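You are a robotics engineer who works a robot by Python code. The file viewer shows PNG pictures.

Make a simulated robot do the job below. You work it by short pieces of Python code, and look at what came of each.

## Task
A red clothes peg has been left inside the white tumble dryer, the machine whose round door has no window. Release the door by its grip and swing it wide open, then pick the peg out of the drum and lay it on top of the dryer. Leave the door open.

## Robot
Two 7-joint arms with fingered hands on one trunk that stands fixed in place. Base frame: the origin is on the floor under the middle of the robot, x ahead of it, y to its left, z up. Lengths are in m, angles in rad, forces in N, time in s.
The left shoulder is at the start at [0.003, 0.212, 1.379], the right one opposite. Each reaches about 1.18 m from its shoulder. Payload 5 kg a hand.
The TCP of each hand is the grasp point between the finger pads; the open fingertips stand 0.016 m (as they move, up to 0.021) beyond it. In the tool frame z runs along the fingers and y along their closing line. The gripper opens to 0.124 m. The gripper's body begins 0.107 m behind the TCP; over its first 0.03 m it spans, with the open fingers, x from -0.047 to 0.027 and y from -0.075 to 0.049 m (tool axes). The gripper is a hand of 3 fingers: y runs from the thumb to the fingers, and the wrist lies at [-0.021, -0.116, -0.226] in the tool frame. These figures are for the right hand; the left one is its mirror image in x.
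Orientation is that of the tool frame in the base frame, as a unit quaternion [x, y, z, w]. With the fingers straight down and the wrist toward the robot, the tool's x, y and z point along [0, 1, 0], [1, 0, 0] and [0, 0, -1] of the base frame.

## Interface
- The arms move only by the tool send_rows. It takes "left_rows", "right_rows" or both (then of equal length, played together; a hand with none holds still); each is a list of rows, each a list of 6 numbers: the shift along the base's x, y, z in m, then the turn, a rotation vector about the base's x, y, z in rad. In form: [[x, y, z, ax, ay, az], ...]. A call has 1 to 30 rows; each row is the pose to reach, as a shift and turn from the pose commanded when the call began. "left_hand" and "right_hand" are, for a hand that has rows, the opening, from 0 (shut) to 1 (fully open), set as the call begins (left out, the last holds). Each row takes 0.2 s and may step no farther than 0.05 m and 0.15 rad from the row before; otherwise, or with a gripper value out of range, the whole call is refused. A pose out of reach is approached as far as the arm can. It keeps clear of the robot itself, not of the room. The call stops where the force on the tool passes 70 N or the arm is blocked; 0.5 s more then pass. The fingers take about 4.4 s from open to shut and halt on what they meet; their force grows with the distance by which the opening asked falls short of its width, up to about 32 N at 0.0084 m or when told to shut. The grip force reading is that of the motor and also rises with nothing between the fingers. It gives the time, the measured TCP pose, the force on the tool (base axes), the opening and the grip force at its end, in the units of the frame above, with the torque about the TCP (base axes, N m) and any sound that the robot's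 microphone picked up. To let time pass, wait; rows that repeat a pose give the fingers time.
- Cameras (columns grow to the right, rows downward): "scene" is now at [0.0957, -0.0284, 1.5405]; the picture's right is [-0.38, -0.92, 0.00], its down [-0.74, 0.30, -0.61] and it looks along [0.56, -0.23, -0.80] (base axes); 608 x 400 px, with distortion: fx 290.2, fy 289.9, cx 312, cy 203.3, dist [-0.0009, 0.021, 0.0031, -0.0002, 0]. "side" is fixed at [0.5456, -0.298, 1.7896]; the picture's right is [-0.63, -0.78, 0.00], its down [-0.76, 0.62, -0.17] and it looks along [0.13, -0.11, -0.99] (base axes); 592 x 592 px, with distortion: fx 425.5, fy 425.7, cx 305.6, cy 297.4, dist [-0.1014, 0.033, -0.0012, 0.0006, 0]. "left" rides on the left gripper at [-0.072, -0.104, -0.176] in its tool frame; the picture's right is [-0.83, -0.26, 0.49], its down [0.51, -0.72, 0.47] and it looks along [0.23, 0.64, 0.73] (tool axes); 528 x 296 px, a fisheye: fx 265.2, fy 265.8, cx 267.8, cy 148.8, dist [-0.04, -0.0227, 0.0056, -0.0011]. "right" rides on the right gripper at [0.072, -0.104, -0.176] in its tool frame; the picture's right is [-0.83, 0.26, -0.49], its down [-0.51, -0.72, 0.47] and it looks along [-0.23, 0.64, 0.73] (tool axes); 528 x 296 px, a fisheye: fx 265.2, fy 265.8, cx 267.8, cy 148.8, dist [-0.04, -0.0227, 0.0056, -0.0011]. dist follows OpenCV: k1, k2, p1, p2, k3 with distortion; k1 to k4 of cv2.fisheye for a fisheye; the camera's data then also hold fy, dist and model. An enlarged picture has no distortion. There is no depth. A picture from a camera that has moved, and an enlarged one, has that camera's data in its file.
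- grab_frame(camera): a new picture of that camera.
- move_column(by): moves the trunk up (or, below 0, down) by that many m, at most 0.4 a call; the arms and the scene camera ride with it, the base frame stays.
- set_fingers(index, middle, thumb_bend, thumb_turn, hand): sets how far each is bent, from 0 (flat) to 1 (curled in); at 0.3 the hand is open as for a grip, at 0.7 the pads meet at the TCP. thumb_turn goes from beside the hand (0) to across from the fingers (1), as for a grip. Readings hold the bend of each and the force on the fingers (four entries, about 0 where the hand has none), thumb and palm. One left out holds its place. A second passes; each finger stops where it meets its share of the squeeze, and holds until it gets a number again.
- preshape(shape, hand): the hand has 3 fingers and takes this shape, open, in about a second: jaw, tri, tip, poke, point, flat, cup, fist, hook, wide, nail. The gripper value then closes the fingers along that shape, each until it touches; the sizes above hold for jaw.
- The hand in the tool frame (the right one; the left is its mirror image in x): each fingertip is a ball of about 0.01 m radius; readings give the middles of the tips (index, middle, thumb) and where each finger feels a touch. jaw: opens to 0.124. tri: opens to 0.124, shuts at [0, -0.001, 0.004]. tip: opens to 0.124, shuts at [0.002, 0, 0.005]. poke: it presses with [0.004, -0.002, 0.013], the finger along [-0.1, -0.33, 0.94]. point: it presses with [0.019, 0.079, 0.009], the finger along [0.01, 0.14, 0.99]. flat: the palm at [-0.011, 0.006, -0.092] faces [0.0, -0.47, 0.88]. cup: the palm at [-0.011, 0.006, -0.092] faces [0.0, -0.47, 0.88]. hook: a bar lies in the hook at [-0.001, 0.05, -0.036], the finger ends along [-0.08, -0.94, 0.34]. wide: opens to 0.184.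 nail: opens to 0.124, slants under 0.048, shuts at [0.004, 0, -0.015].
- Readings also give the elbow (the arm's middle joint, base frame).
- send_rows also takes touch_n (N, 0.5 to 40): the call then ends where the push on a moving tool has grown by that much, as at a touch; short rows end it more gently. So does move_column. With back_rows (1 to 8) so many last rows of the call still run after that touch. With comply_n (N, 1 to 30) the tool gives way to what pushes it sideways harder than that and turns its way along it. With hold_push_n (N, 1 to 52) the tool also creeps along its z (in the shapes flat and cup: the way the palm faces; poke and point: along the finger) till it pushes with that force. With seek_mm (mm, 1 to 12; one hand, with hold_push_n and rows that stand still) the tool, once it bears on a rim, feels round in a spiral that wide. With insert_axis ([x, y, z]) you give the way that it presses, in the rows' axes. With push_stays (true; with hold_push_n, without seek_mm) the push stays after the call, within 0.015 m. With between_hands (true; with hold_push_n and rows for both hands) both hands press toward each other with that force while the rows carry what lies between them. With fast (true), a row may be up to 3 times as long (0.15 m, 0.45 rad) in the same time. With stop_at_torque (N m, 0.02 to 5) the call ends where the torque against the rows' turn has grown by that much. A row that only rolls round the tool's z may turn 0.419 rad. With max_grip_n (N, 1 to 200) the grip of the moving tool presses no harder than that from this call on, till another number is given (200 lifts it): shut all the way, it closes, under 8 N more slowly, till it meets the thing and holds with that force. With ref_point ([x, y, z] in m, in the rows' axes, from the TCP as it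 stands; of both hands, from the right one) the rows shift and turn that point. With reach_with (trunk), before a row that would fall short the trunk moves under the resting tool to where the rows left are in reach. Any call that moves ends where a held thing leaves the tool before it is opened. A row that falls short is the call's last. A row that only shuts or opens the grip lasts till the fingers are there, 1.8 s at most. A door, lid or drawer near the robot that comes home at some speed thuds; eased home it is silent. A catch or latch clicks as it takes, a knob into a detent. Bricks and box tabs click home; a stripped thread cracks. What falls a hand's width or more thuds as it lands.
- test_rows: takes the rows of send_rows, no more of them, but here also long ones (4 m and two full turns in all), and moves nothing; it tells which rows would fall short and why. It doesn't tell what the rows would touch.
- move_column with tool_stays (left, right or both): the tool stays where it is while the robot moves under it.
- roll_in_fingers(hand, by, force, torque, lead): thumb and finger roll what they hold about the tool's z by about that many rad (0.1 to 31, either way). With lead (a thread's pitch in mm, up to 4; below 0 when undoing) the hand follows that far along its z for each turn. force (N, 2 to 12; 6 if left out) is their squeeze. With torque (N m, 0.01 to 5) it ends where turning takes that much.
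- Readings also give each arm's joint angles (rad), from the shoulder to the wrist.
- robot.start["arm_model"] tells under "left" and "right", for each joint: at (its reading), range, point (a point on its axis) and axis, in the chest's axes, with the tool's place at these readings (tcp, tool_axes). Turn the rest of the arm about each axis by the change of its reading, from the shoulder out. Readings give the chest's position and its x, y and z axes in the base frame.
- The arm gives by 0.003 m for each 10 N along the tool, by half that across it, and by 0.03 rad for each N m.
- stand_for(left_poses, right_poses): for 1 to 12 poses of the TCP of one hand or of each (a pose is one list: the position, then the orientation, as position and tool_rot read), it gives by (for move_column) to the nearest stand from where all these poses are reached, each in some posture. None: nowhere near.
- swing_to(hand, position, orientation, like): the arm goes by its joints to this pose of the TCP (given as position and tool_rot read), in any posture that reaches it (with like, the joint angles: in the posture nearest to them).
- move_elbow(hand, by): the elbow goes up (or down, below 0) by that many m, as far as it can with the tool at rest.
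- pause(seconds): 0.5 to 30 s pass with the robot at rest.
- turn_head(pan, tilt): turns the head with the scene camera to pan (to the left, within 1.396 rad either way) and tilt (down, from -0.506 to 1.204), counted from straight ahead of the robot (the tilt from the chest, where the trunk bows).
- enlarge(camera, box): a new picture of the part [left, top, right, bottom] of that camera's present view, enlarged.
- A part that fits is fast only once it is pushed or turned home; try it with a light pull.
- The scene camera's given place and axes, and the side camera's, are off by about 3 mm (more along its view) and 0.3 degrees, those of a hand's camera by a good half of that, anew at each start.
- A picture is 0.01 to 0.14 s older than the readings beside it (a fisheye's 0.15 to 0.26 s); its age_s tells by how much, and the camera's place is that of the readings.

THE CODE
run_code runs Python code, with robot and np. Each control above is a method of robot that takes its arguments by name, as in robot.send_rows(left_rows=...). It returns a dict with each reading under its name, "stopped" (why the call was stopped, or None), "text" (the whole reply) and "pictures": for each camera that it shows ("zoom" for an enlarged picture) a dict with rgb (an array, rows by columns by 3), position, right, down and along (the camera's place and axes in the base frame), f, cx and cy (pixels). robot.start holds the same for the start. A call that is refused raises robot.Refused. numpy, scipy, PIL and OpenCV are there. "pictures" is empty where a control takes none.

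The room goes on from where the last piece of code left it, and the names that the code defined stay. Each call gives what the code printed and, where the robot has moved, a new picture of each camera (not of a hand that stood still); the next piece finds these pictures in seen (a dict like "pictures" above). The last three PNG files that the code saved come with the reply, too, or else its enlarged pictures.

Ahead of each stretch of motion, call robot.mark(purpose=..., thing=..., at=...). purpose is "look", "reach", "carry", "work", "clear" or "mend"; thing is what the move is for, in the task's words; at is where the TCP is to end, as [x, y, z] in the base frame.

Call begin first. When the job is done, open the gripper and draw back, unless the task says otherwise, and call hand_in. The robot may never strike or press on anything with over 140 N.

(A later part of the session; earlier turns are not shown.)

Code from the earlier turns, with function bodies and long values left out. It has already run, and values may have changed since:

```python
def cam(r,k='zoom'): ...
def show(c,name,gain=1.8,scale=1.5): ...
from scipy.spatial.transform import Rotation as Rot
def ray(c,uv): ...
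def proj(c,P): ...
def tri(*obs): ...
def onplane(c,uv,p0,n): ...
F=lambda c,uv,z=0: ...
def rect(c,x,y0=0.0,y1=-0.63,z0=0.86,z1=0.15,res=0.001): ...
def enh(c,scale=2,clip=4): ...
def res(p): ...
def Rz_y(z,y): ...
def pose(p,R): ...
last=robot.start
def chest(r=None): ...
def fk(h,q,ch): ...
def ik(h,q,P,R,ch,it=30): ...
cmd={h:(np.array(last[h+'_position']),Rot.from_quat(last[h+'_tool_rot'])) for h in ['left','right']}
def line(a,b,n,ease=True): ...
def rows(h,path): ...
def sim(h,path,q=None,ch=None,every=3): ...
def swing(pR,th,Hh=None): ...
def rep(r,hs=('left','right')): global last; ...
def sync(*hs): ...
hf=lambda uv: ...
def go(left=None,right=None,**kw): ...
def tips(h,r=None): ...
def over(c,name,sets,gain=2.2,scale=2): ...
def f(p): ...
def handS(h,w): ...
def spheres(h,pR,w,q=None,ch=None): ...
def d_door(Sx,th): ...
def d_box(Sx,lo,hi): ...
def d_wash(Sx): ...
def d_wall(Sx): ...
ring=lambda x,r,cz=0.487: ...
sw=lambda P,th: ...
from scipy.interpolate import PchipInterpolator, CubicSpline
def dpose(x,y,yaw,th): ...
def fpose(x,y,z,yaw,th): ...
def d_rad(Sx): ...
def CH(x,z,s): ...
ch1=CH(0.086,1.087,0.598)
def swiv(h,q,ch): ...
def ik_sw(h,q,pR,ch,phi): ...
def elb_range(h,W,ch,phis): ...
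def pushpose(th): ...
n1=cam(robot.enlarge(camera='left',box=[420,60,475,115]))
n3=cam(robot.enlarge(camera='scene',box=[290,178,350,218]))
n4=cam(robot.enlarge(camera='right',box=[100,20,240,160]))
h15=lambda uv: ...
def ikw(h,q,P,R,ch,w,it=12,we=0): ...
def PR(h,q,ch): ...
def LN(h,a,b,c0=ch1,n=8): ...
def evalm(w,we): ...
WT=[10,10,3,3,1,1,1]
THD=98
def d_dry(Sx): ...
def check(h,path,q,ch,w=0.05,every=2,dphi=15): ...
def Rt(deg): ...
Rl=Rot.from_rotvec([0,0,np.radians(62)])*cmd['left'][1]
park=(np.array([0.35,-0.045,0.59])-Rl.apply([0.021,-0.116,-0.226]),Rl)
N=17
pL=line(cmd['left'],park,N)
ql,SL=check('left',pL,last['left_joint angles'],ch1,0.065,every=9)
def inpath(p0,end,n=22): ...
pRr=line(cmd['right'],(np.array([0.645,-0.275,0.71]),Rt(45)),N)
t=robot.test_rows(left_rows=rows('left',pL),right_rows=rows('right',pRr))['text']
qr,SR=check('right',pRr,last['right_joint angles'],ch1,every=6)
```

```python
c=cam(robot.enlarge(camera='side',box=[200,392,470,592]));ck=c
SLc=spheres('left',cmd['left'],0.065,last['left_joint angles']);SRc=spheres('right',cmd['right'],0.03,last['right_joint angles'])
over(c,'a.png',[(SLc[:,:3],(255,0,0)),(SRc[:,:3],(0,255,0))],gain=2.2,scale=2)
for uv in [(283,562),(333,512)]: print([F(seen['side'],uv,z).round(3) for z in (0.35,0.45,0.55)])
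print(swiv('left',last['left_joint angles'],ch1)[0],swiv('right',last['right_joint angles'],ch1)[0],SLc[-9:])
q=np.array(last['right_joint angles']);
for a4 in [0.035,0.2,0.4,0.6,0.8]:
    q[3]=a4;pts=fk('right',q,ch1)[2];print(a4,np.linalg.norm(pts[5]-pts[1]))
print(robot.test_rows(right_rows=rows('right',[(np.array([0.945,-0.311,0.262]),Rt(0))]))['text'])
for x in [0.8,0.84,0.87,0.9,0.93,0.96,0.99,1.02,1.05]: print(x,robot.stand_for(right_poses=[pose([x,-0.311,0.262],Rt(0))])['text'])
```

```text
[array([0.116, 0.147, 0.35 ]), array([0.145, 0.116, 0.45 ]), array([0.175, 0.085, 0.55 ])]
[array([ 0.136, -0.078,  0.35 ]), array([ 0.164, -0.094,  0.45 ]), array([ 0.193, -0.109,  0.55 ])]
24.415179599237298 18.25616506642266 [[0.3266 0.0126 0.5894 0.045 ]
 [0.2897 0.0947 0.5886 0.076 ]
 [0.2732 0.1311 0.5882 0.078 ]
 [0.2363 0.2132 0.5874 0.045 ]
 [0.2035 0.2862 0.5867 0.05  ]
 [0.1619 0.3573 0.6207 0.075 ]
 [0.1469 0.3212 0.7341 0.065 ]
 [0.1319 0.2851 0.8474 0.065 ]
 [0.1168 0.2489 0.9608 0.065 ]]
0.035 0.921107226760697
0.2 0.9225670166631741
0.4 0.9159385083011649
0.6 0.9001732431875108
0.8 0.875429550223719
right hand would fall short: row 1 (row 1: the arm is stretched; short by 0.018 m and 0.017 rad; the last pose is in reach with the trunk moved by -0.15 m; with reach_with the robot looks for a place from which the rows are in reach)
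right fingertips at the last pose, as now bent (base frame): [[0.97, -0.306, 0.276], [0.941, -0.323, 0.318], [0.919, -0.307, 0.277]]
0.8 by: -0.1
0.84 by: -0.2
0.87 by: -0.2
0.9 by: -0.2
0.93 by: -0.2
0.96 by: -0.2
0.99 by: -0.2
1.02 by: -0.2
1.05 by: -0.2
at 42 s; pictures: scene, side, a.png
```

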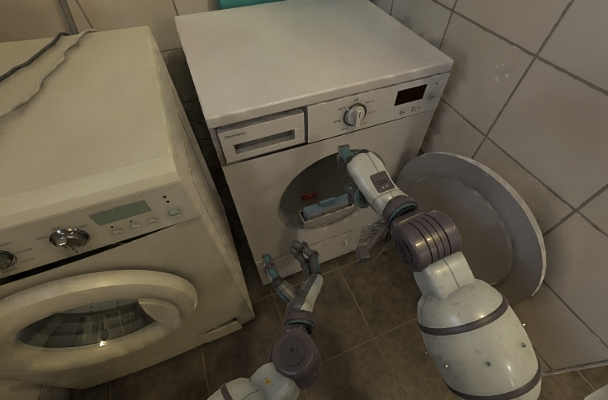

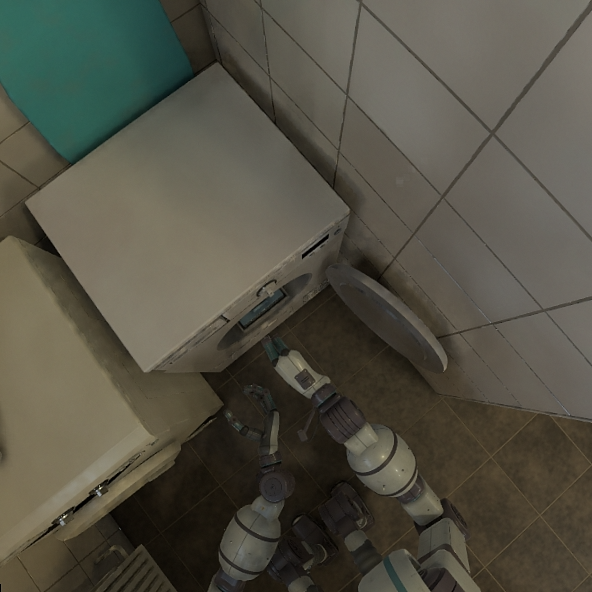

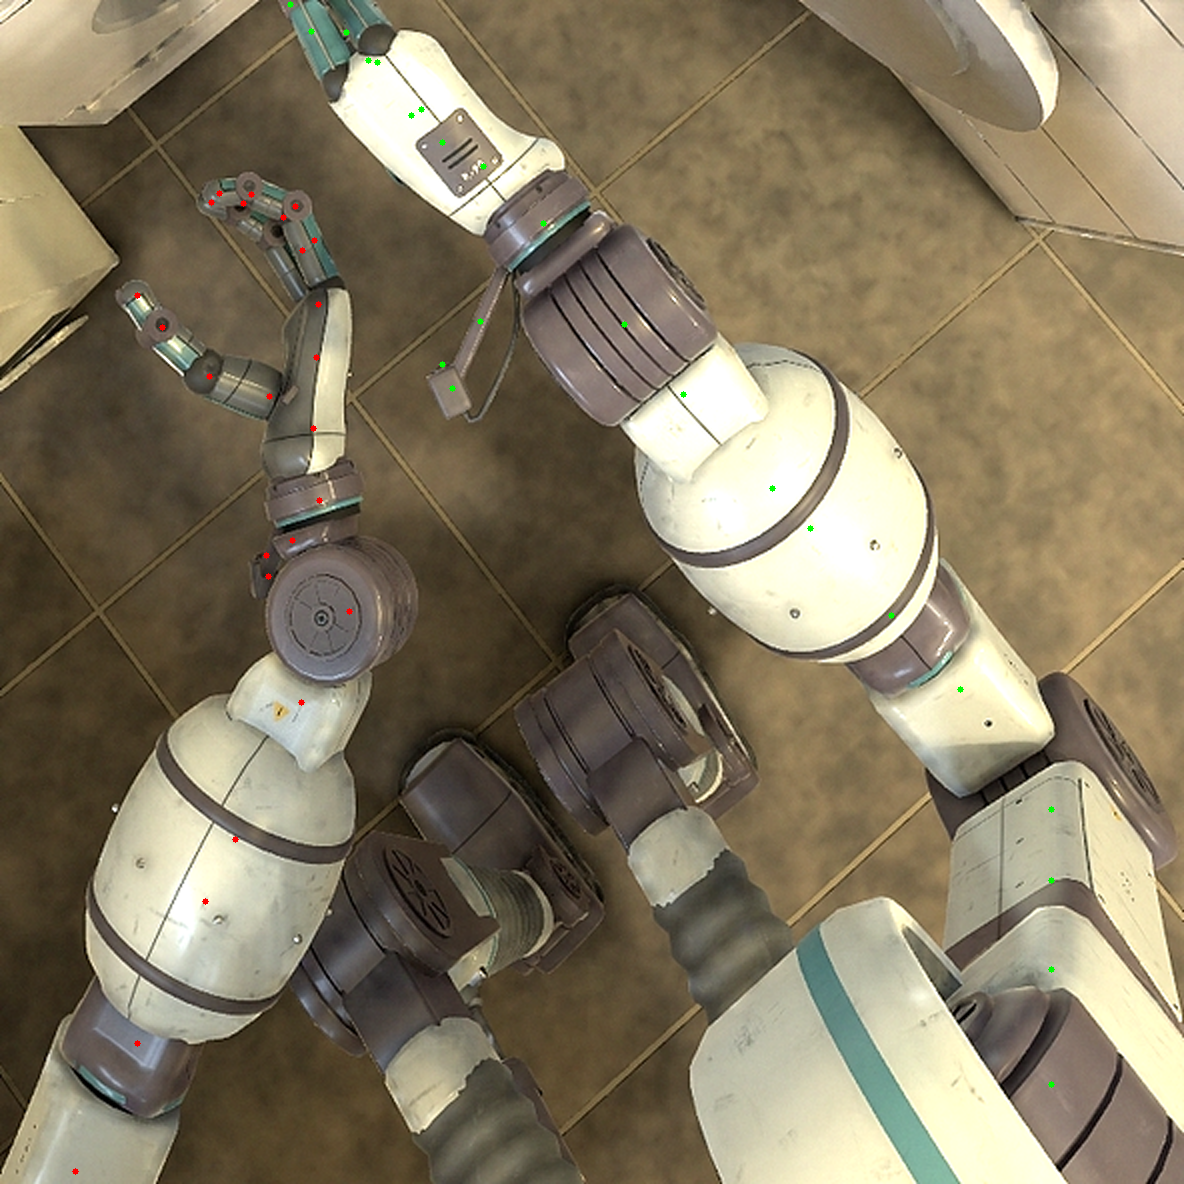

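```python
def d_knee(Sx,kx=0.16):
    out=[]
    for y in (0.105,-0.105):
        a=np.hypot(Sx[:,0]-kx,Sx[:,2]-0.44)-0.057;b=np.abs(Sx[:,1]-y)-0.058
        out.append(np.hypot(np.maximum(a,0),np.maximum(b,0))+np.minimum(np.maximum(a,b),0)-Sx[:,3])
    return np.minimum(*out)
ch2=CH(0.11,0.917,0.8)
for dx,dz in [(0.07,0),(0.085,0.03),(0.085,0.06)]:
    pk=(cmd['left'][0]+[dx,0.02,dz],cmd['left'][1]);pk2=(pk[0]-[0,0,0.17],pk[1])
    for phi in [0,15,30,60]:
        q,e=ik_sw('left',last['left_joint angles'],pk2,ch2,phi);Sx=spheres('left',pk2,0.065,q,ch2)
        print(dx,dz,phi,'knee %.3f dry %.3f wash %.3f rad %.3f'%(d_knee(Sx).min(),d_dry(Sx).min(),d_wash(Sx).min(),d_rad(Sx).min()),Sx[-4,:3].round(2),'min y %.3f'%(Sx[:,1]-Sx[:,3]).min())
```

```text
0.07 0 0 knee -0.044 dry 0.069 wash 0.070 rad 0.214 [0.07 0.25 0.43] min y -0.161
0.07 0 15 knee -0.001 dry 0.069 wash 0.070 rad 0.151 [0.14 0.31 0.43] min y -0.161
0.07 0 30 knee 0.040 dry 0.069 wash 0.070 rad 0.103 [0.21 0.36 0.45] min y -0.161
0.07 0 60 knee 0.110 dry 0.069 wash 0.070 rad 0.065 [0.36 0.4  0.53] min y -0.161
0.085 0.03 0 knee -0.039 dry 0.054 wash 0.070 rad 0.221 [0.08 0.24 0.42] min y -0.161
0.085 0.03 15 knee 0.003 dry 0.054 wash 0.070 rad 0.156 [0.14 0.31 0.43] min y -0.161
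0.085 0.03 30 knee 0.051 dry 0.054 wash 0.070 rad 0.105 [0.22 0.36 0.45] min y -0.161
0.085 0.03 60 knee 0.124 dry 0.054 wash 0.070 rad 0.061 [0.37 0.4  0.54] min y -0.161
0.085 0.06 0 knee -0.042 dry 0.054 wash 0.070 rad 0.225 [0.08 0.24 0.42] min y -0.161
0.085 0.06 15 knee 0.004 dry 0.054 wash 0.070 rad 0.156 [0.15 0.31 0.43] min y -0.161
0.085 0.06 30 knee 0.055 dry 0.054 wash 0.070 rad 0.103 [0.22 0.36 0.46] min y -0.161
0.085 0.06 60 knee 0.131 dry 0.054 wash 0.070 rad 0.056 [0.38 0.41 0.55] min y -0.161
at 42 s; pictures: none, as the robot has not moved
```

```python
robot.mark(purpose='reach',thing='the red clothes peg',at=[0.945,-0.311,0.265])
rep(robot.move_elbow(hand='left',by=0.12),['left'])
print(swiv('left',last['left_joint angles'],chest())[0])
if last['stopped'] is None and last['left_elbow'][0]>0.33:
    rep(robot.move_column(by=-0.18))
    sync('left','right')
    for h in ('left','right'):
        Sx=spheres(h,cmd[h],0.05,last[h+'_joint angles']);print(h,swiv(h,last[h+'_joint angles'],chest())[0],d_knee(Sx).min(),d_rad(Sx).min(),d_wall(Sx).min())
```

```text
t 44.2 stopped None chest [0.0854, -0.0006, 1.0864] [0.8015, -0.0001, -0.598] [-0.263, 0.301]
left {'position': [0.5963, -0.0913, 0.5421], 'tool_rot': [0.67, -0.076, 0.701, -0.233], 'force': [0.1, -0.8, -0.3], 'wrist_torque': [0.0, 0.01, -0.01], 'width': 0.065, 'finger_force': 0.1, 'shape': 'jaw', 'bend': [0.49, 0.49, 0.48, 1.0], 'finger forces': [0.0, 0.0, 0.0, 0.0, 0.1, 0.0], 'fingertips': [[-0.0084, 0.0417, 0.0052], [0.0156, 0.0419, 0.0048], [-0.0003, -0.0438, 0.0044]], 'joint angles': [1.393, 0.407, -1.897, 1.874, -0.836, -1.326, -0.168], 'elbow': [0.4042, 0.3743, 0.7353]}
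{'stops so far': 1}
69.3048959474527
t 47.0 stopped None chest [0.1414, -0.0006, 0.8945] [0.693, 0.0, -0.721] [-0.083, 0.481]
left {'position': [0.5969, -0.0907, 0.3637], 'tool_rot': [0.671, -0.075, 0.7, -0.233], 'force': [-0.1, -1.0, -0.4], 'wrist_torque': [0.02, -0.02, 0.01], 'width': 0.065, 'finger_force': 0.2, 'shape': 'jaw', 'bend': [0.49, 0.49, 0.48, 1.0], 'finger forces': [0.0, 0.1, 0.0, 0.0, 0.0, 0.0], 'fingertips': [[-0.0084, 0.0417, 0.0052], [0.0156, 0.0419, 0.0048], [-0.0003, -0.0438, 0.0044]], 'joint angles': [1.482, 0.424, -1.883, 1.969, -0.888, -1.382, -0.248], 'elbow': [0.4282, 0.3789, 0.5222]}
right {'position': [0.6449, -0.2739, 0.5297], 'tool_rot': [0.655, 0.653, 0.268, 0.27], 'force': [0.3, -0.4, -0.2], 'wrist_torque': [0.02, 0.0, 0.02], 'width': 0.0301, 'finger_force': 0.1, 'shape': 'nail', 'bend': [0.71, 0.93, 0.5, 1.0], 'finger forces': [0.0, 0.1, 0.0, 0.1, 0.0, 0.0], 'fingertips': [[0.0039, 0.025, -0.0151], [-0.0131, -0.0042, -0.0574], [0.0034, -0.0266, -0.0162]], 'joint angles': [0.374, 0.237, 0.14, 2.457, 0.113, -0.609, 0.173], 'elbow': [-0.0062, -0.3295, 0.4437]}
{'stops so far': 1}
left 61.26622193039589 0.07995009996344726 0.08813823112326165 0.4841366231234159
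right 22.861540202860994 0.08321476268101051 0.7120400118781232 0.26752466241483325
at 47 s; pictures: scene, right, left, side
```

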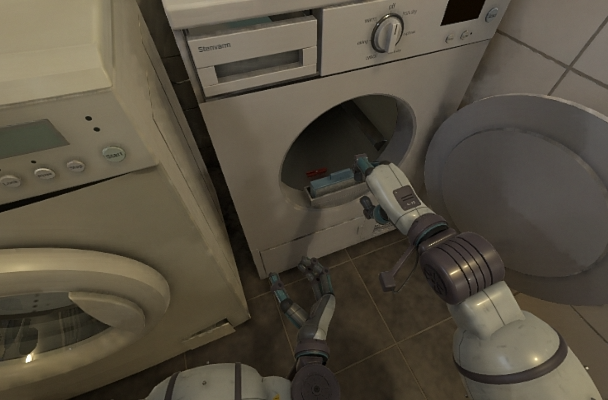

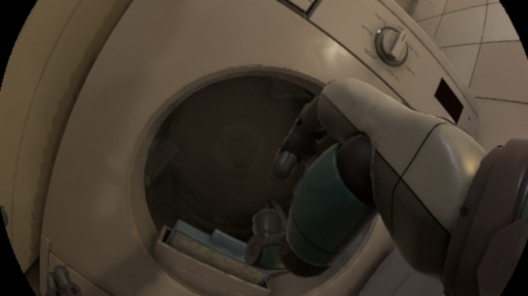

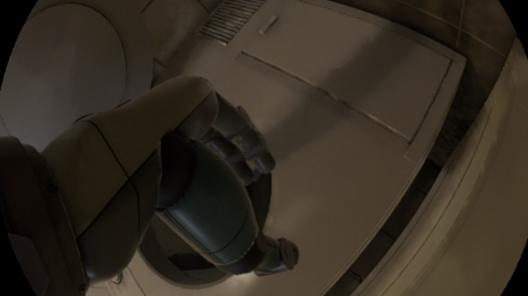

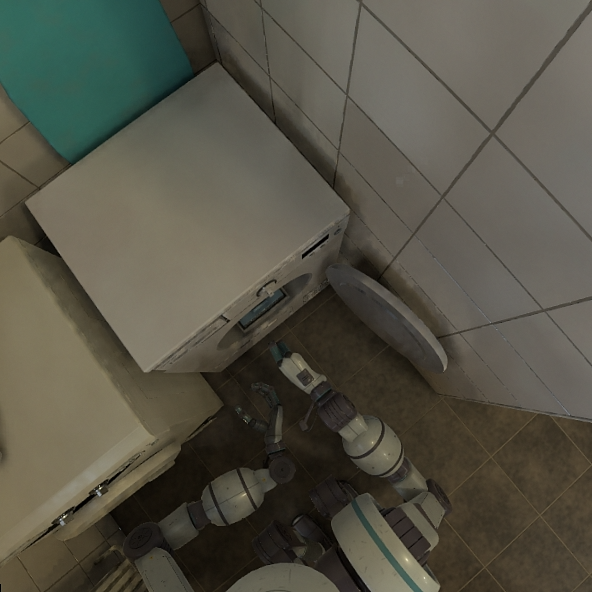

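```python
ch2=chest()
n5=cam(robot.enlarge(camera='scene',box=[292,155,352,195]));show(n5,'a.png',3,2)
def inpath(p0,end,n=22):
    K=np.array([[*p0,45],[0.80,-0.292,0.497,44],[0.91,-0.302,0.447,33],[0.956,-0.308,0.372,14],[*end,0]])
    s=PchipInterpolator([0,0.32,0.58,0.8,1],K);u=np.linspace(0,1,n+1)[1:];u=0.5*u+0.5*u*u*(3-2*u)
    return [(k[:3],Rt(k[3])) for k in s(u)]
pin_=inpath(cmd['right'][0],[0.946,-0.311,0.305],24)
q,SS=check('right',pin_,last['right_joint angles'],ch2,0.06,every=2)
t=robot.test_rows(right_rows=rows('right',pin_+[(np.array([0.946,-0.311,0.255]),Rt(0))]))['text'];print(t)
mn=min(d_dry(s).min() for s in SS);md=min(d_door(s,98).min() for s in SS);print(mn,md)
if t.startswith('every') and mn>0.02 and md>0.06:
    r=go(right=pin_)
    w1=cam(robot.enlarge(camera='right',box=[190,130,340,280]));show(w1,'b.png',3,2)
```

```text
1 [ 0.671 -0.277  0.526] e 0.000 phi 22 door 0.206(22) dry 0.075(14) wall 0.165(33) elb [ 0.02 -0.33  0.44] wr [ 0.43 -0.3   0.6 ] q [ 0.4  0.2  0.1  2.4  0.1 -0.6  0.2]
3 [ 0.706 -0.281  0.521] e 0.000 phi 21 door 0.197(22) dry 0.055(14) wall 0.154(33) elb [ 0.06 -0.34  0.43] wr [ 0.46 -0.3   0.6 ] q [ 0.5  0.3  0.1  2.3  0.1 -0.6  0.2]
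5 [ 0.746 -0.286  0.512] e 0.000 phi 20 door 0.170(33) dry 0.047(15) wall 0.149(33) elb [ 0.1  -0.34  0.42] wr [ 0.5  -0.31  0.59] q [ 0.6  0.3  0.1  2.2  0.1 -0.6  0.2]
7 [ 0.789 -0.291  0.5  ] e 0.000 phi 20 door 0.143(33) dry 0.042(4) wall 0.150(33) elb [ 0.14 -0.34  0.42] wr [ 0.55 -0.31  0.58] q [ 0.7  0.3  0.1  2.1  0.1 -0.6  0.2]
9 [ 0.836 -0.295  0.485] e 0.000 phi 19 door 0.119(33) dry 0.031(8) wall 0.152(33) elb [ 0.18 -0.34  0.42] wr [ 0.6  -0.32  0.57] q [ 0.8  0.3  0.   2.   0.2 -0.6  0.1]
11 [ 0.882 -0.299  0.465] e 0.000 phi 19 door 0.102(33) dry 0.033(7) wall 0.155(33) elb [ 0.24 -0.34  0.43] wr [ 0.65 -0.32  0.57] q [ 0.9  0.3  0.   1.9  0.2 -0.7  0.1]
13 [ 0.917 -0.303  0.441] e 0.000 phi 18 door 0.100(33) dry 0.045(6) wall 0.160(33) elb [ 0.28 -0.34  0.44] wr [ 0.7  -0.32  0.57] q [ 1.   0.3 -0.   1.8  0.2 -0.8  0.1]
15 [ 0.944 -0.306  0.407] e 0.000 phi 18 door 0.102(33) dry 0.035(0) wall 0.168(33) elb [ 0.32 -0.34  0.45] wr [ 0.75 -0.33  0.57] q [ 1.1  0.3 -0.   1.6  0.2 -0.9  0.1]
17 [ 0.956 -0.308  0.373] e 0.000 phi 18 door 0.105(33) dry 0.040(0) wall 0.176(33) elb [ 0.36 -0.34  0.46] wr [ 0.79 -0.33  0.56] q [ 1.2  0.3 -0.1  1.5  0.2 -1.   0.1]
19 [ 0.955 -0.309  0.345] e 0.000 phi 18 door 0.109(33) dry 0.051(6) wall 0.182(33) elb [ 0.37 -0.34  0.47] wr [ 0.81 -0.33  0.55] q [ 1.2  0.3 -0.1  1.4  0.3 -1.   0. ]
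21 [ 0.952 -0.31   0.322] e 0.000 phi 18 door 0.113(33) dry 0.040(8) wall 0.188(33) elb [ 0.38 -0.33  0.48] wr [ 0.82 -0.33  0.54] q [ 1.2  0.3 -0.1  1.4  0.3 -1.1  0. ]
23 [ 0.946 -0.311  0.305] e 0.000 phi 18 door 0.115(33) dry 0.024(12) wall 0.191(33) elb [ 0.39 -0.33  0.48] wr [ 0.83 -0.33  0.53] q [ 1.3  0.3 -0.1  1.3  0.3 -1.1  0. ]
every row is in reach
right fingertips at the last pose, as now bent (base frame): [[0.971, -0.307, 0.269], [0.941, -0.324, 0.311], [0.92, -0.308, 0.27]]
0.024399360342241917 0.1314256209508074
t 52.1 stopped None chest [0.1416, -0.0007, 0.8944] [0.6928, 0.0001, -0.7211] [-0.083, 0.481]
right {'position': [0.9468, -0.3106, 0.305], 'tool_rot': [0.706, 0.708, 0.001, 0.001], 'force': [0.1, 1.2, -0.1], 'wrist_torque': [0.01, 0.02, 0.02], 'width': 0.0301, 'finger_force': 0.1, 'shape': 'nail', 'bend': [0.71, 0.93, 0.5, 1.0], 'finger forces': [0.0, 0.0, 0.0, 0.0, 0.0, 0.1], 'fingertips': [[0.0039, 0.025, -0.0151], [-0.0131, -0.0042, -0.0574], [0.0034, -0.0266, -0.0162]], 'joint angles': [1.264, 0.314, -0.162, 1.325, 0.309, -1.096, 0.08], 'elbow': [0.3882, -0.3538, 0.4842], "joints allow a turn about the tool's z of": [2.269, -1.571]}
{'stops so far': 1}
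right off [0.0008 0.0004 0.    ] [ 0.     -0.0028  0.0028]
at 52 s; pictures: scene, right, side, a.png, b.png
```

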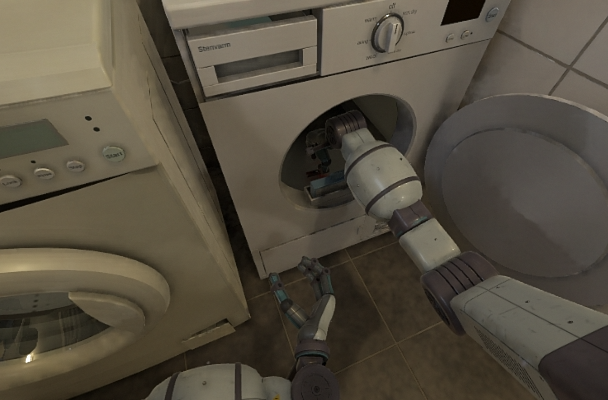

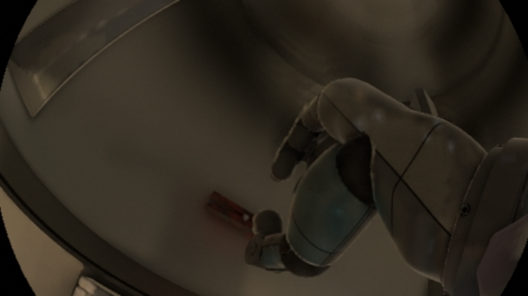

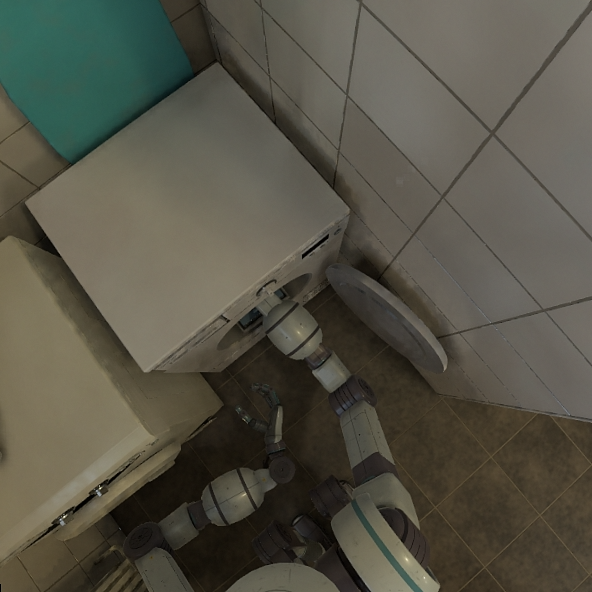

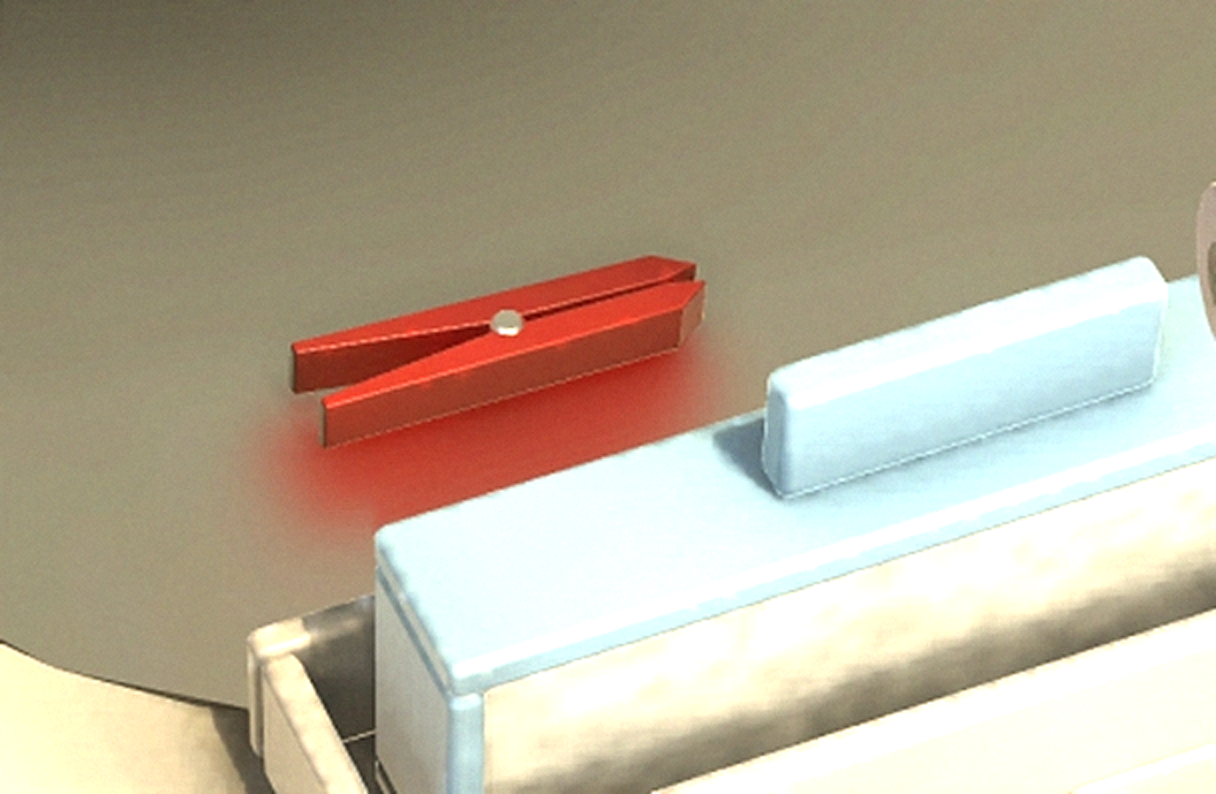

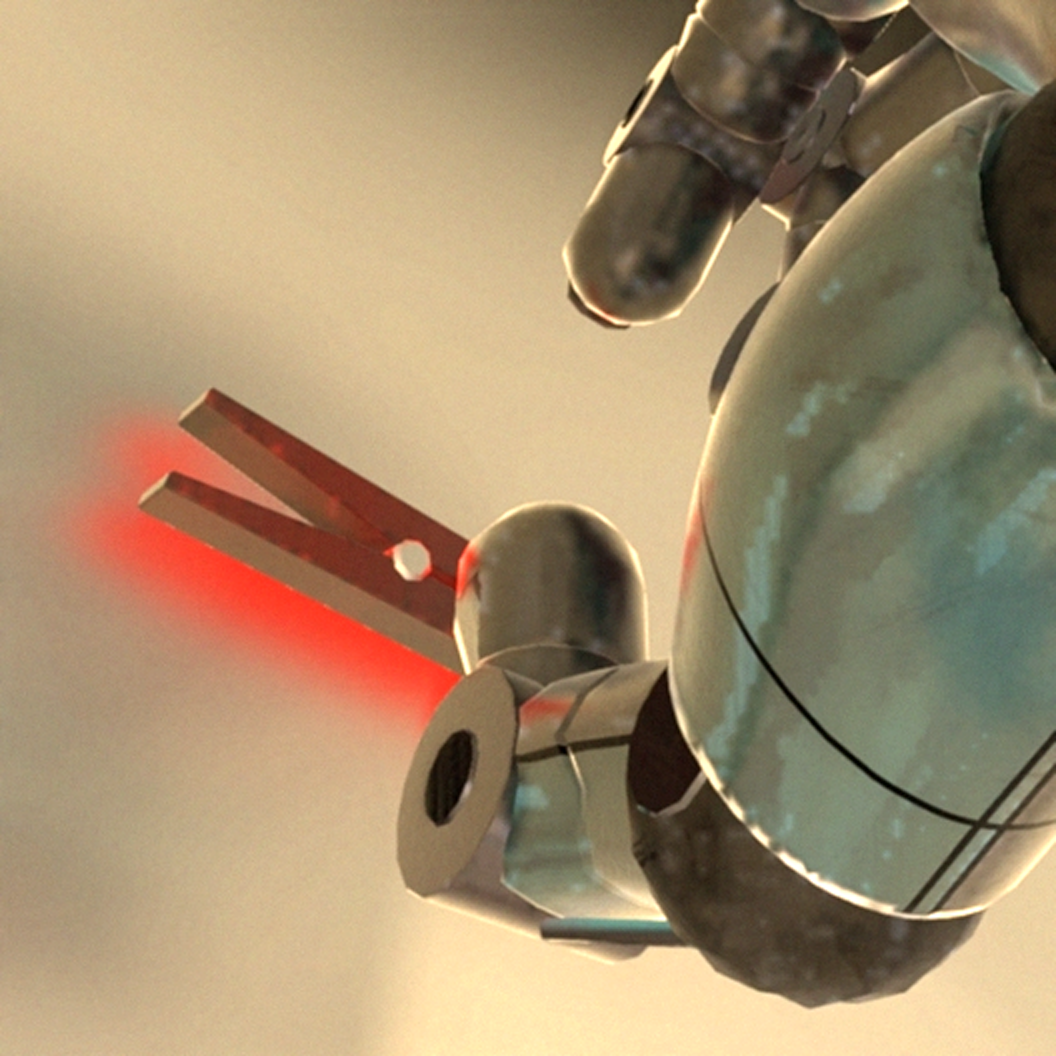

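```python
print('pin',tri((n3,hf((405,343))),(n4,hf((687,644))),(n1,h15((270,440))),(n5,hf((507,320))),(w1,hf((413,559)))))
print(tri((n4,hf((687,644))),(w1,hf((413,559)))),tri((n5,hf((507,320))),(w1,hf((413,559)))))
for z in [0.27,0.275,0.28]: print(z,F(w1,hf((413,559)),z+0.001),F(w1,hf((211,392)),z),F(w1,hf((169,476)),z),F(w1,hf((166,481)),z),F(w1,hf((451,633)),z))
print(tips('right'),(proj(w1,tips('right'))+.25)*2)
print(tri((n5,hf((326,446))),(w1,hf((140,508)))),tri((n5,hf((326,401))),(w1,hf((167,480)))))
```

```text
pin (array([ 0.9411, -0.3061,  0.2796]), array([0.003 , 0.0024, 0.0027, 0.0028, 0.0049]))
(array([ 0.9374, -0.3068,  0.2825]), array([0.0032, 0.0032])) (array([ 0.9247, -0.2976,  0.3025]), array([0.0005, 0.0005]))
0.27 [ 0.9398 -0.3085  0.271 ] [ 0.9483 -0.2723  0.27  ] [ 0.9344 -0.2721  0.27  ] [ 0.9336 -0.272   0.27  ] [ 0.9331 -0.3179  0.27  ]
0.275 [ 0.9374 -0.3069  0.276 ] [ 0.9457 -0.2715  0.275 ] [ 0.9321 -0.2713  0.275 ] [ 0.9313 -0.2713  0.275 ] [ 0.9309 -0.316   0.275 ]
0.28 [ 0.935  -0.3052  0.281 ] [ 0.9431 -0.2707  0.28  ] [ 0.9299 -0.2706  0.28  ] [ 0.9291 -0.2705  0.28  ] [ 0.9286 -0.3142  0.28  ]
[[ 0.9717 -0.3066  0.3202]
 [ 0.9425 -0.3237  0.3624]
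 [ 0.9201 -0.3073  0.3211]] [[637.154  234.93  ]
 [921.7543 357.4867]
 [541.1797 585.3525]]
(array([ 0.9225, -0.2659,  0.2866]), array([0.0023, 0.0023])) (array([ 0.9221, -0.2658,  0.298 ]), array([0.0022, 0.0022]))
at 52 s; pictures: none, as the robot has not moved
```

```python
r=go(right=line(cmd['right'],(np.array([0.9395,-0.3115,0.281]),Rt(0)),3))
w2=cam(robot.enlarge(camera='right',box=[190,130,340,280]));show(w2,'b.png',3,2)
w3=cam(robot.enlarge(camera='scene',box=[292,145,352,195]));over(w3,'a.png',[(tips('right'),(0,255,0))],gain=3.5)
```

```text
t 53.1 stopped None chest [0.1414, -0.0006, 0.8945] [0.6929, 0.0, -0.721] [-0.083, 0.481]
right {'position': [0.9387, -0.3128, 0.2817], 'tool_rot': [0.706, 0.708, 0.001, 0.001], 'force': [0.2, -0.4, 0.5], 'wrist_torque': [-0.02, -0.03, -0.01], 'width': 0.0301, 'finger_force': 0.0, 'shape': 'nail', 'bend': [0.71, 0.93, 0.5, 1.0], 'finger forces': [0.0, 0.1, 0.0, 0.1, 0.0, 0.0], 'fingertips': [[0.0039, 0.025, -0.0151], [-0.0131, -0.0042, -0.0574], [0.0034, -0.0266, -0.0162]], 'joint angles': [1.243, 0.311, -0.164, 1.302, 0.305, -1.054, 0.075], 'elbow': [0.3795, -0.3523, 0.4808], "joints allow a turn about the tool's z of": [2.269, -1.571]}
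{'stops so far': 1}
right off [-0.0008 -0.0013  0.0007] [ 0.     -0.0028  0.0028]
at 53 s; pictures: scene, right, side, b.png, a.png
```

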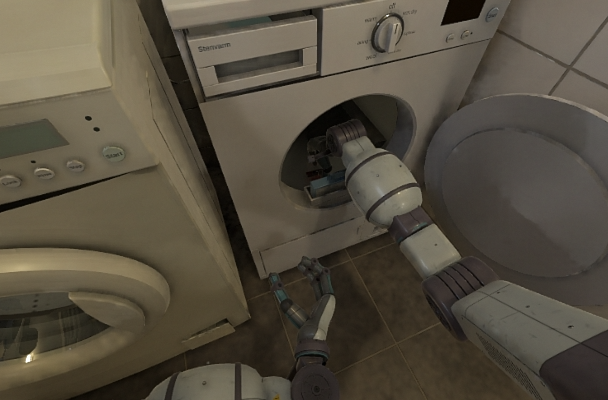

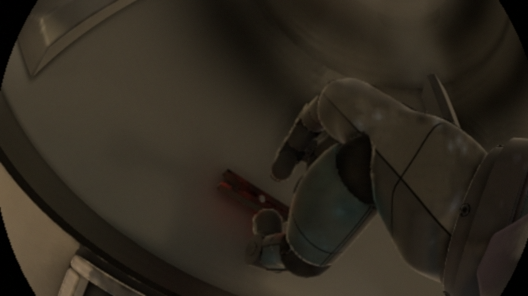

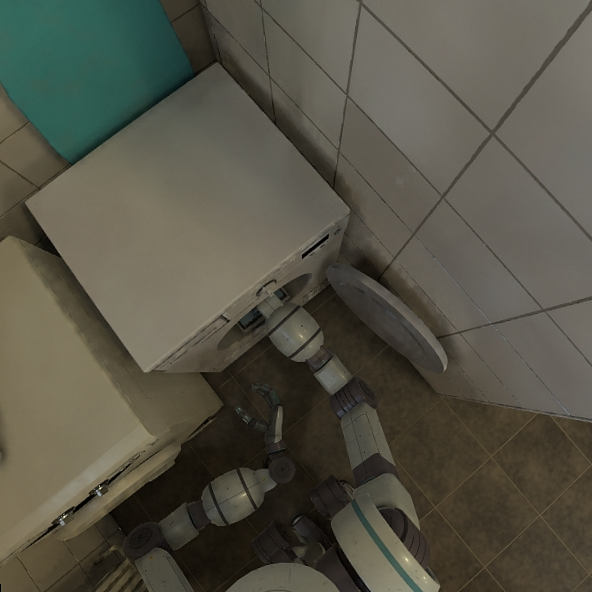

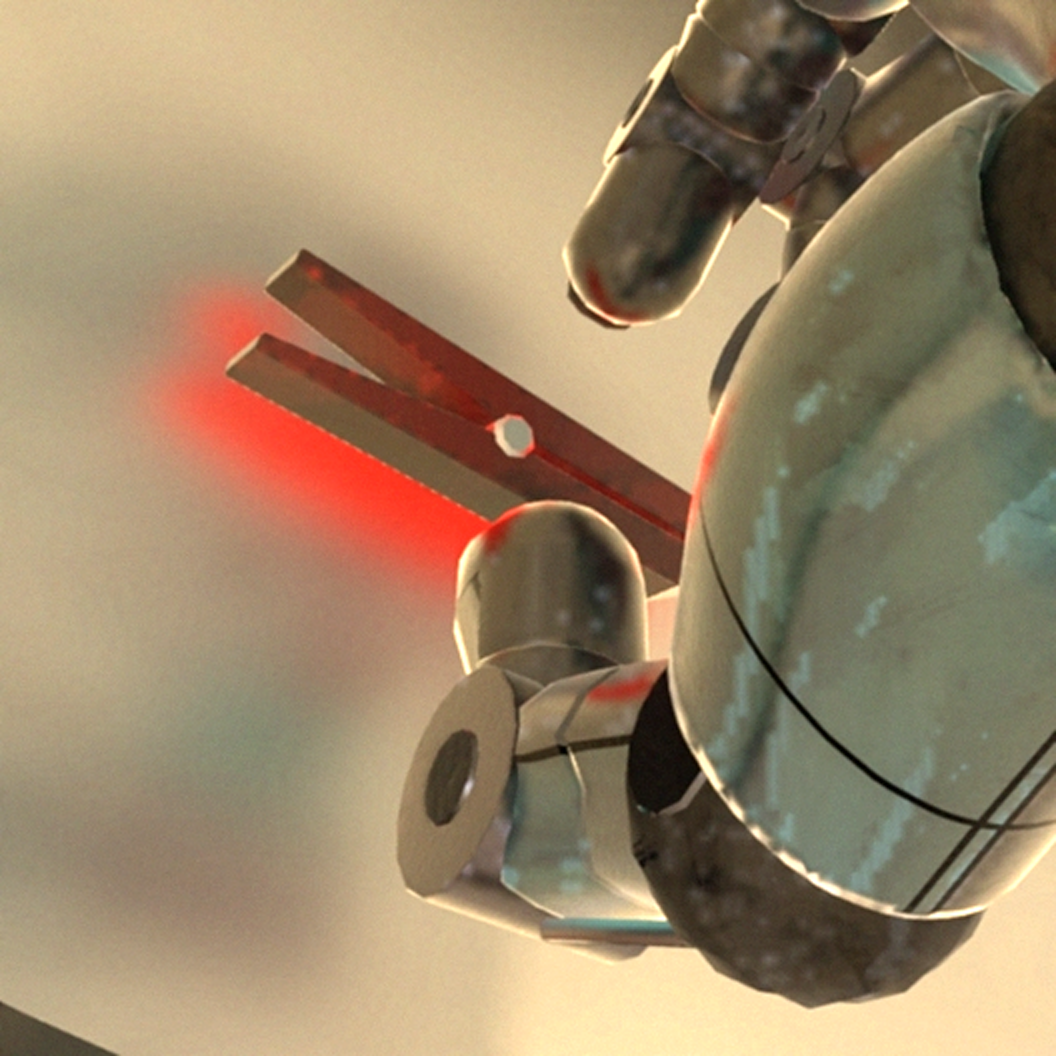

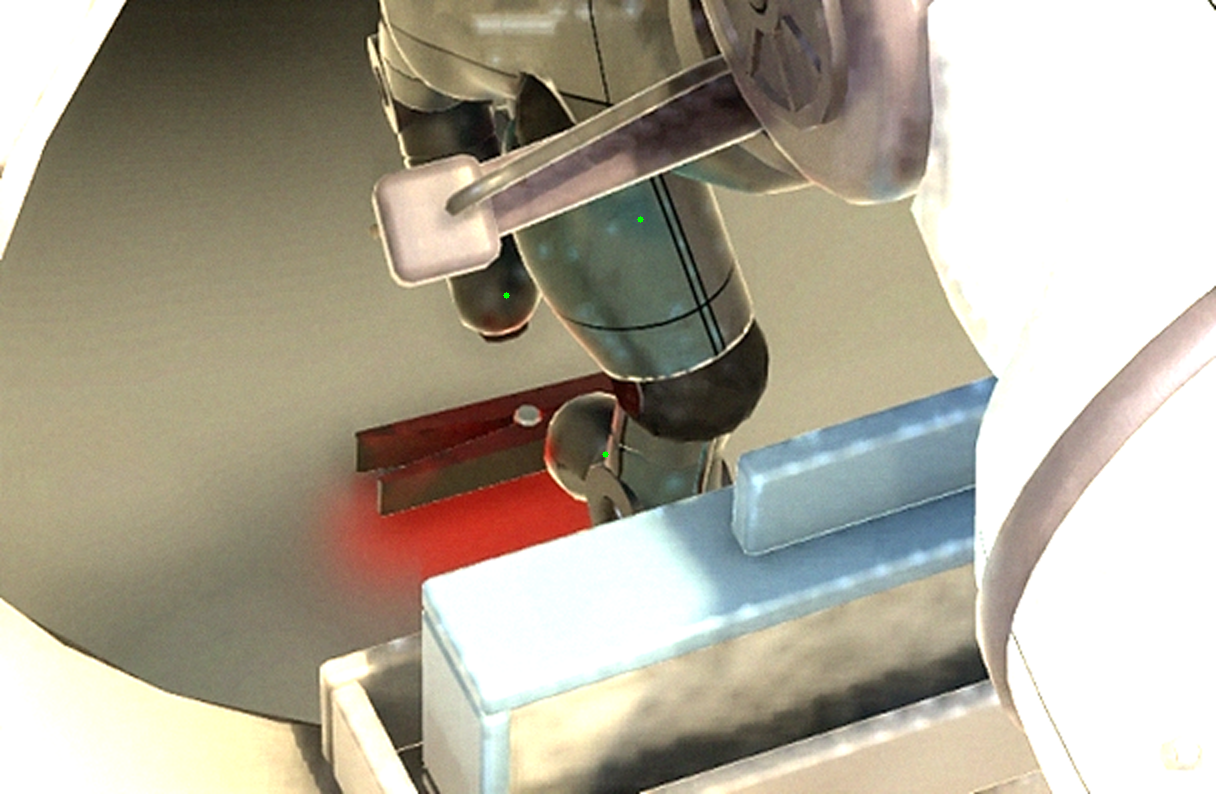

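```python
print(tri((w1,hf((413,559))),(w2,hf((514,436)))),tri((w1,hf((213,389))),(w2,hf((303,250)))),tri((w1,hf((139,507))),(w2,hf((226,374)))))
for z in [0.27,0.275,0.28]: print(z,F(w2,hf((514,436)),z))
print(tips('right')[[0,2]].mean(0))
```

```text
(array([ 0.9162, -0.2916,  0.3205]), array([0.0006, 0.0006])) (array([ 0.9208, -0.2635,  0.324 ]), array([0.0005, 0.0005])) (array([ 0.908 , -0.2627,  0.3188]), array([0.0005, 0.0005]))
0.27 [ 0.9469 -0.3097  0.27  ]
0.275 [ 0.9438 -0.3078  0.275 ]
0.28 [ 0.9408 -0.306   0.28  ]
[ 0.9378 -0.3092  0.2973]
at 53 s; pictures: none, as the robot has not moved
```

```python
rr=robot.enlarge(camera='right',box=[190,130,340,280]);w4=cam(rr);show(w4,'b.png',3,2)
for w in (w1,w2,w4): print({k:v for k,v in w.items() if k!='rgb'})
print(np.abs(w4['rgb'].astype(float)-w2['rgb']).mean())
w5=cam(robot.enlarge(camera='right',box=[20,200,200,296]));over(w5,'a.png',[([[0.821,-0.232,0.384],[0.835,-0.216,0.36]],(255,0,0))],gain=3)
print(fk('right',last['right_joint angles'],chest())[0])
```

```text
{'position': array([ 0.84  , -0.2399,  0.4789]), 'right': array([ 0.2629, -0.8291,  0.4935]), 'down': array([-0.7184, -0.5096, -0.4735]), 'along': array([ 0.644 , -0.23  , -0.7296]), 'f': 814.1, 'cx': 274.5, 'cy': 62.5, 'age_s': 0.248}
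{'position': array([ 0.8341, -0.2406,  0.4564]), 'right': array([ 0.2643, -0.8287,  0.4933]), 'down': array([-0.7171, -0.5109, -0.4741]), 'along': array([ 0.6449, -0.2284, -0.7292]), 'f': 814.1, 'cx': 274.5, 'cy': 62.5, 'age_s': 0.249}
{'position': array([ 0.8341, -0.2406,  0.4564]), 'right': array([ 0.2643, -0.8287,  0.4933]), 'down': array([-0.7171, -0.5109, -0.4741]), 'along': array([ 0.6449, -0.2284, -0.7292]), 'f': 814.1, 'cx': 274.5, 'cy': 62.5, 'age_s': 0.249}
1.395985183272115
[ 0.9396 -0.3136  0.28  ]
at 53 s; pictures: b.png, a.png
```

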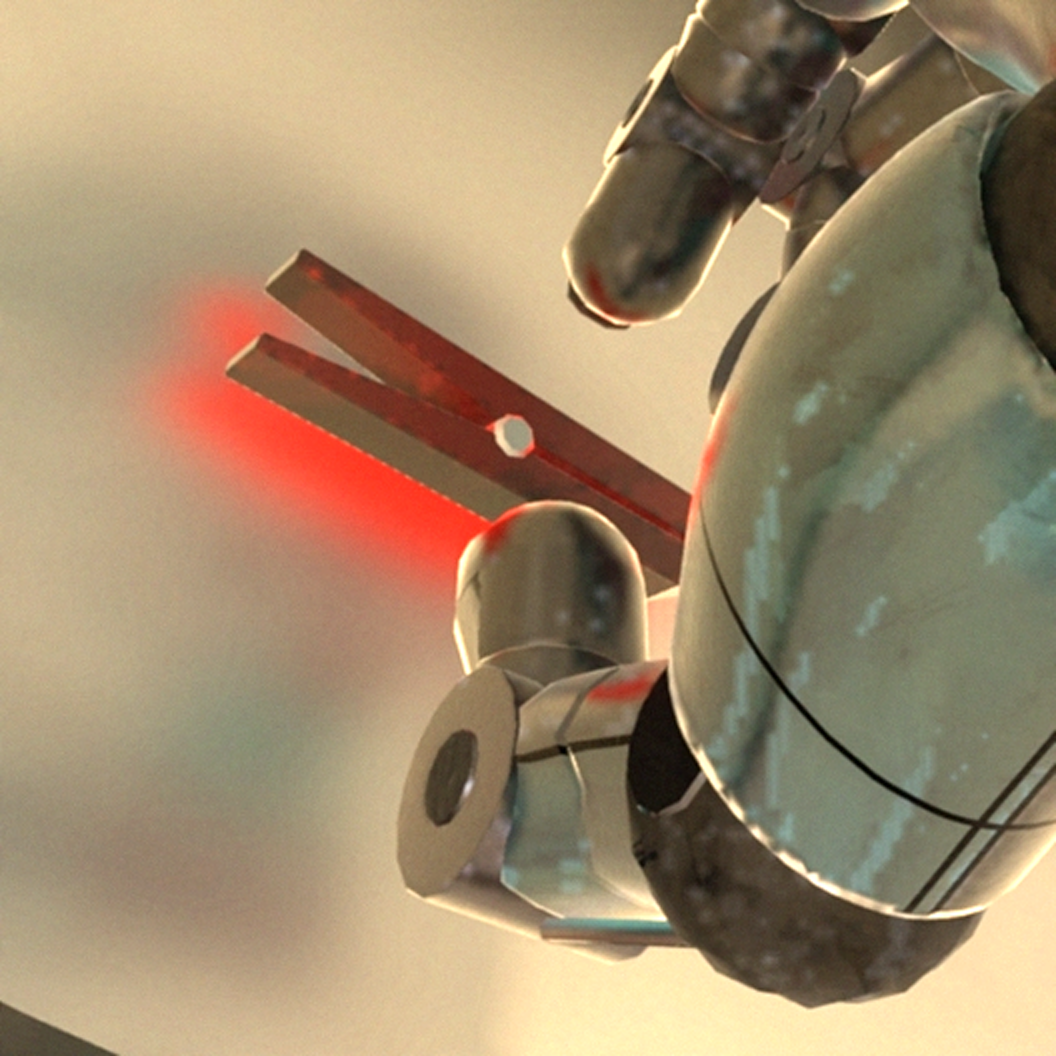

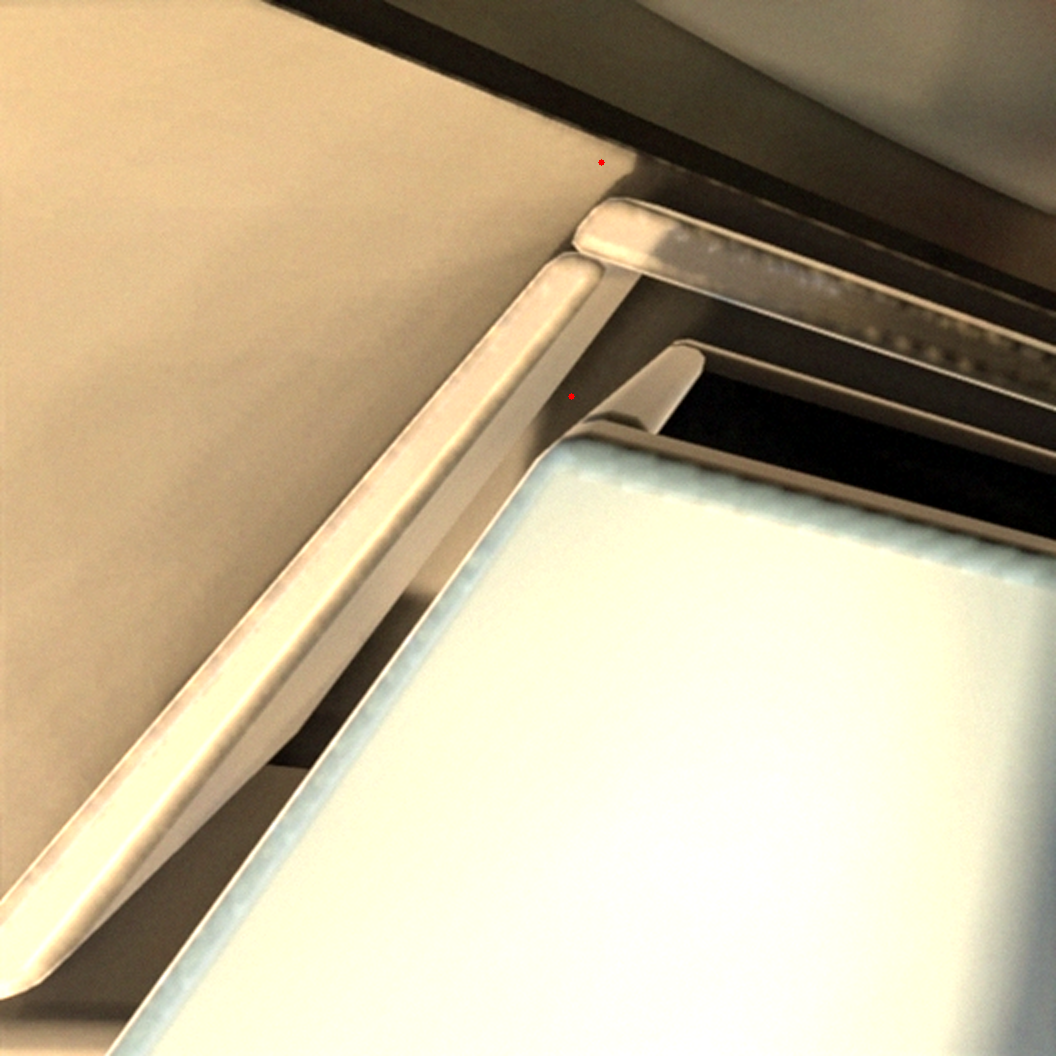

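```python
path=[(np.array([x,-0.3112,z]),Rt(0)) for x,z in [(0.9425,0.278),(0.9445,0.274),(0.9445,0.270),(0.9445,0.266),(0.9445,0.263),(0.9445,0.260),(0.9445,0.257),(0.9445,0.254),(0.9445,0.251),(0.9445,0.248)]]
r=go(right=path,touch_n=3)
w2=cam(robot.enlarge(camera='right',box=[200,120,350,270]));show(w2,'b.png',3,1.5)
w3=cam(robot.enlarge(camera='scene',box=[292,145,352,195]));show(w3,'a.png',3.5,1.5)
```

```text
t 55.1 stopped stopped in row 8 (right hand): the force on the tool changed by as much as was asked; the commanded pose now lies on the row's line, as far along as the tool got chest [0.1413, -0.0006, 0.8945] [0.693, 0.0, -0.7209] [-0.083, 0.481]
right {'position': [0.9449, -0.3111, 0.261], 'tool_rot': [0.706, 0.708, 0.002, 0.001], 'force': [-1.0, 0.4, 2.4], 'wrist_torque': [0.02, -0.02, -0.01], 'width': 0.031, 'finger_force': 0.1, 'shape': 'nail', 'bend': [0.71, 0.93, 0.5, 1.0], 'finger forces': [1.6, 0.1, 0.0, 0.1, 0.0, 0.0], 'fingertips': [[0.0056, 0.0246, -0.0149], [-0.0131, -0.0042, -0.0574], [0.0034, -0.0266, -0.0162]], 'touch': [[0.0101, 0.0195, -0.0056], None, None], 'joint angles': [1.253, 0.298, -0.169, 1.244, 0.304, -1.007, 0.065], 'elbow': [0.3835, -0.3444, 0.4833], "joints allow a turn about the tool's z of": [2.094, -1.396]}
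{'stops so far': 1, 'stopped in row 8 (right hand)': "the force on the tool changed by as much as was asked; the commanded pose now lies on the row's line, as far along as the tool got"}
right off [0.0004 0.0001 0.013 ] [ 0.0014 -0.0042  0.0028]
at 55 s; pictures: scene, right, side, b.png, a.png
```

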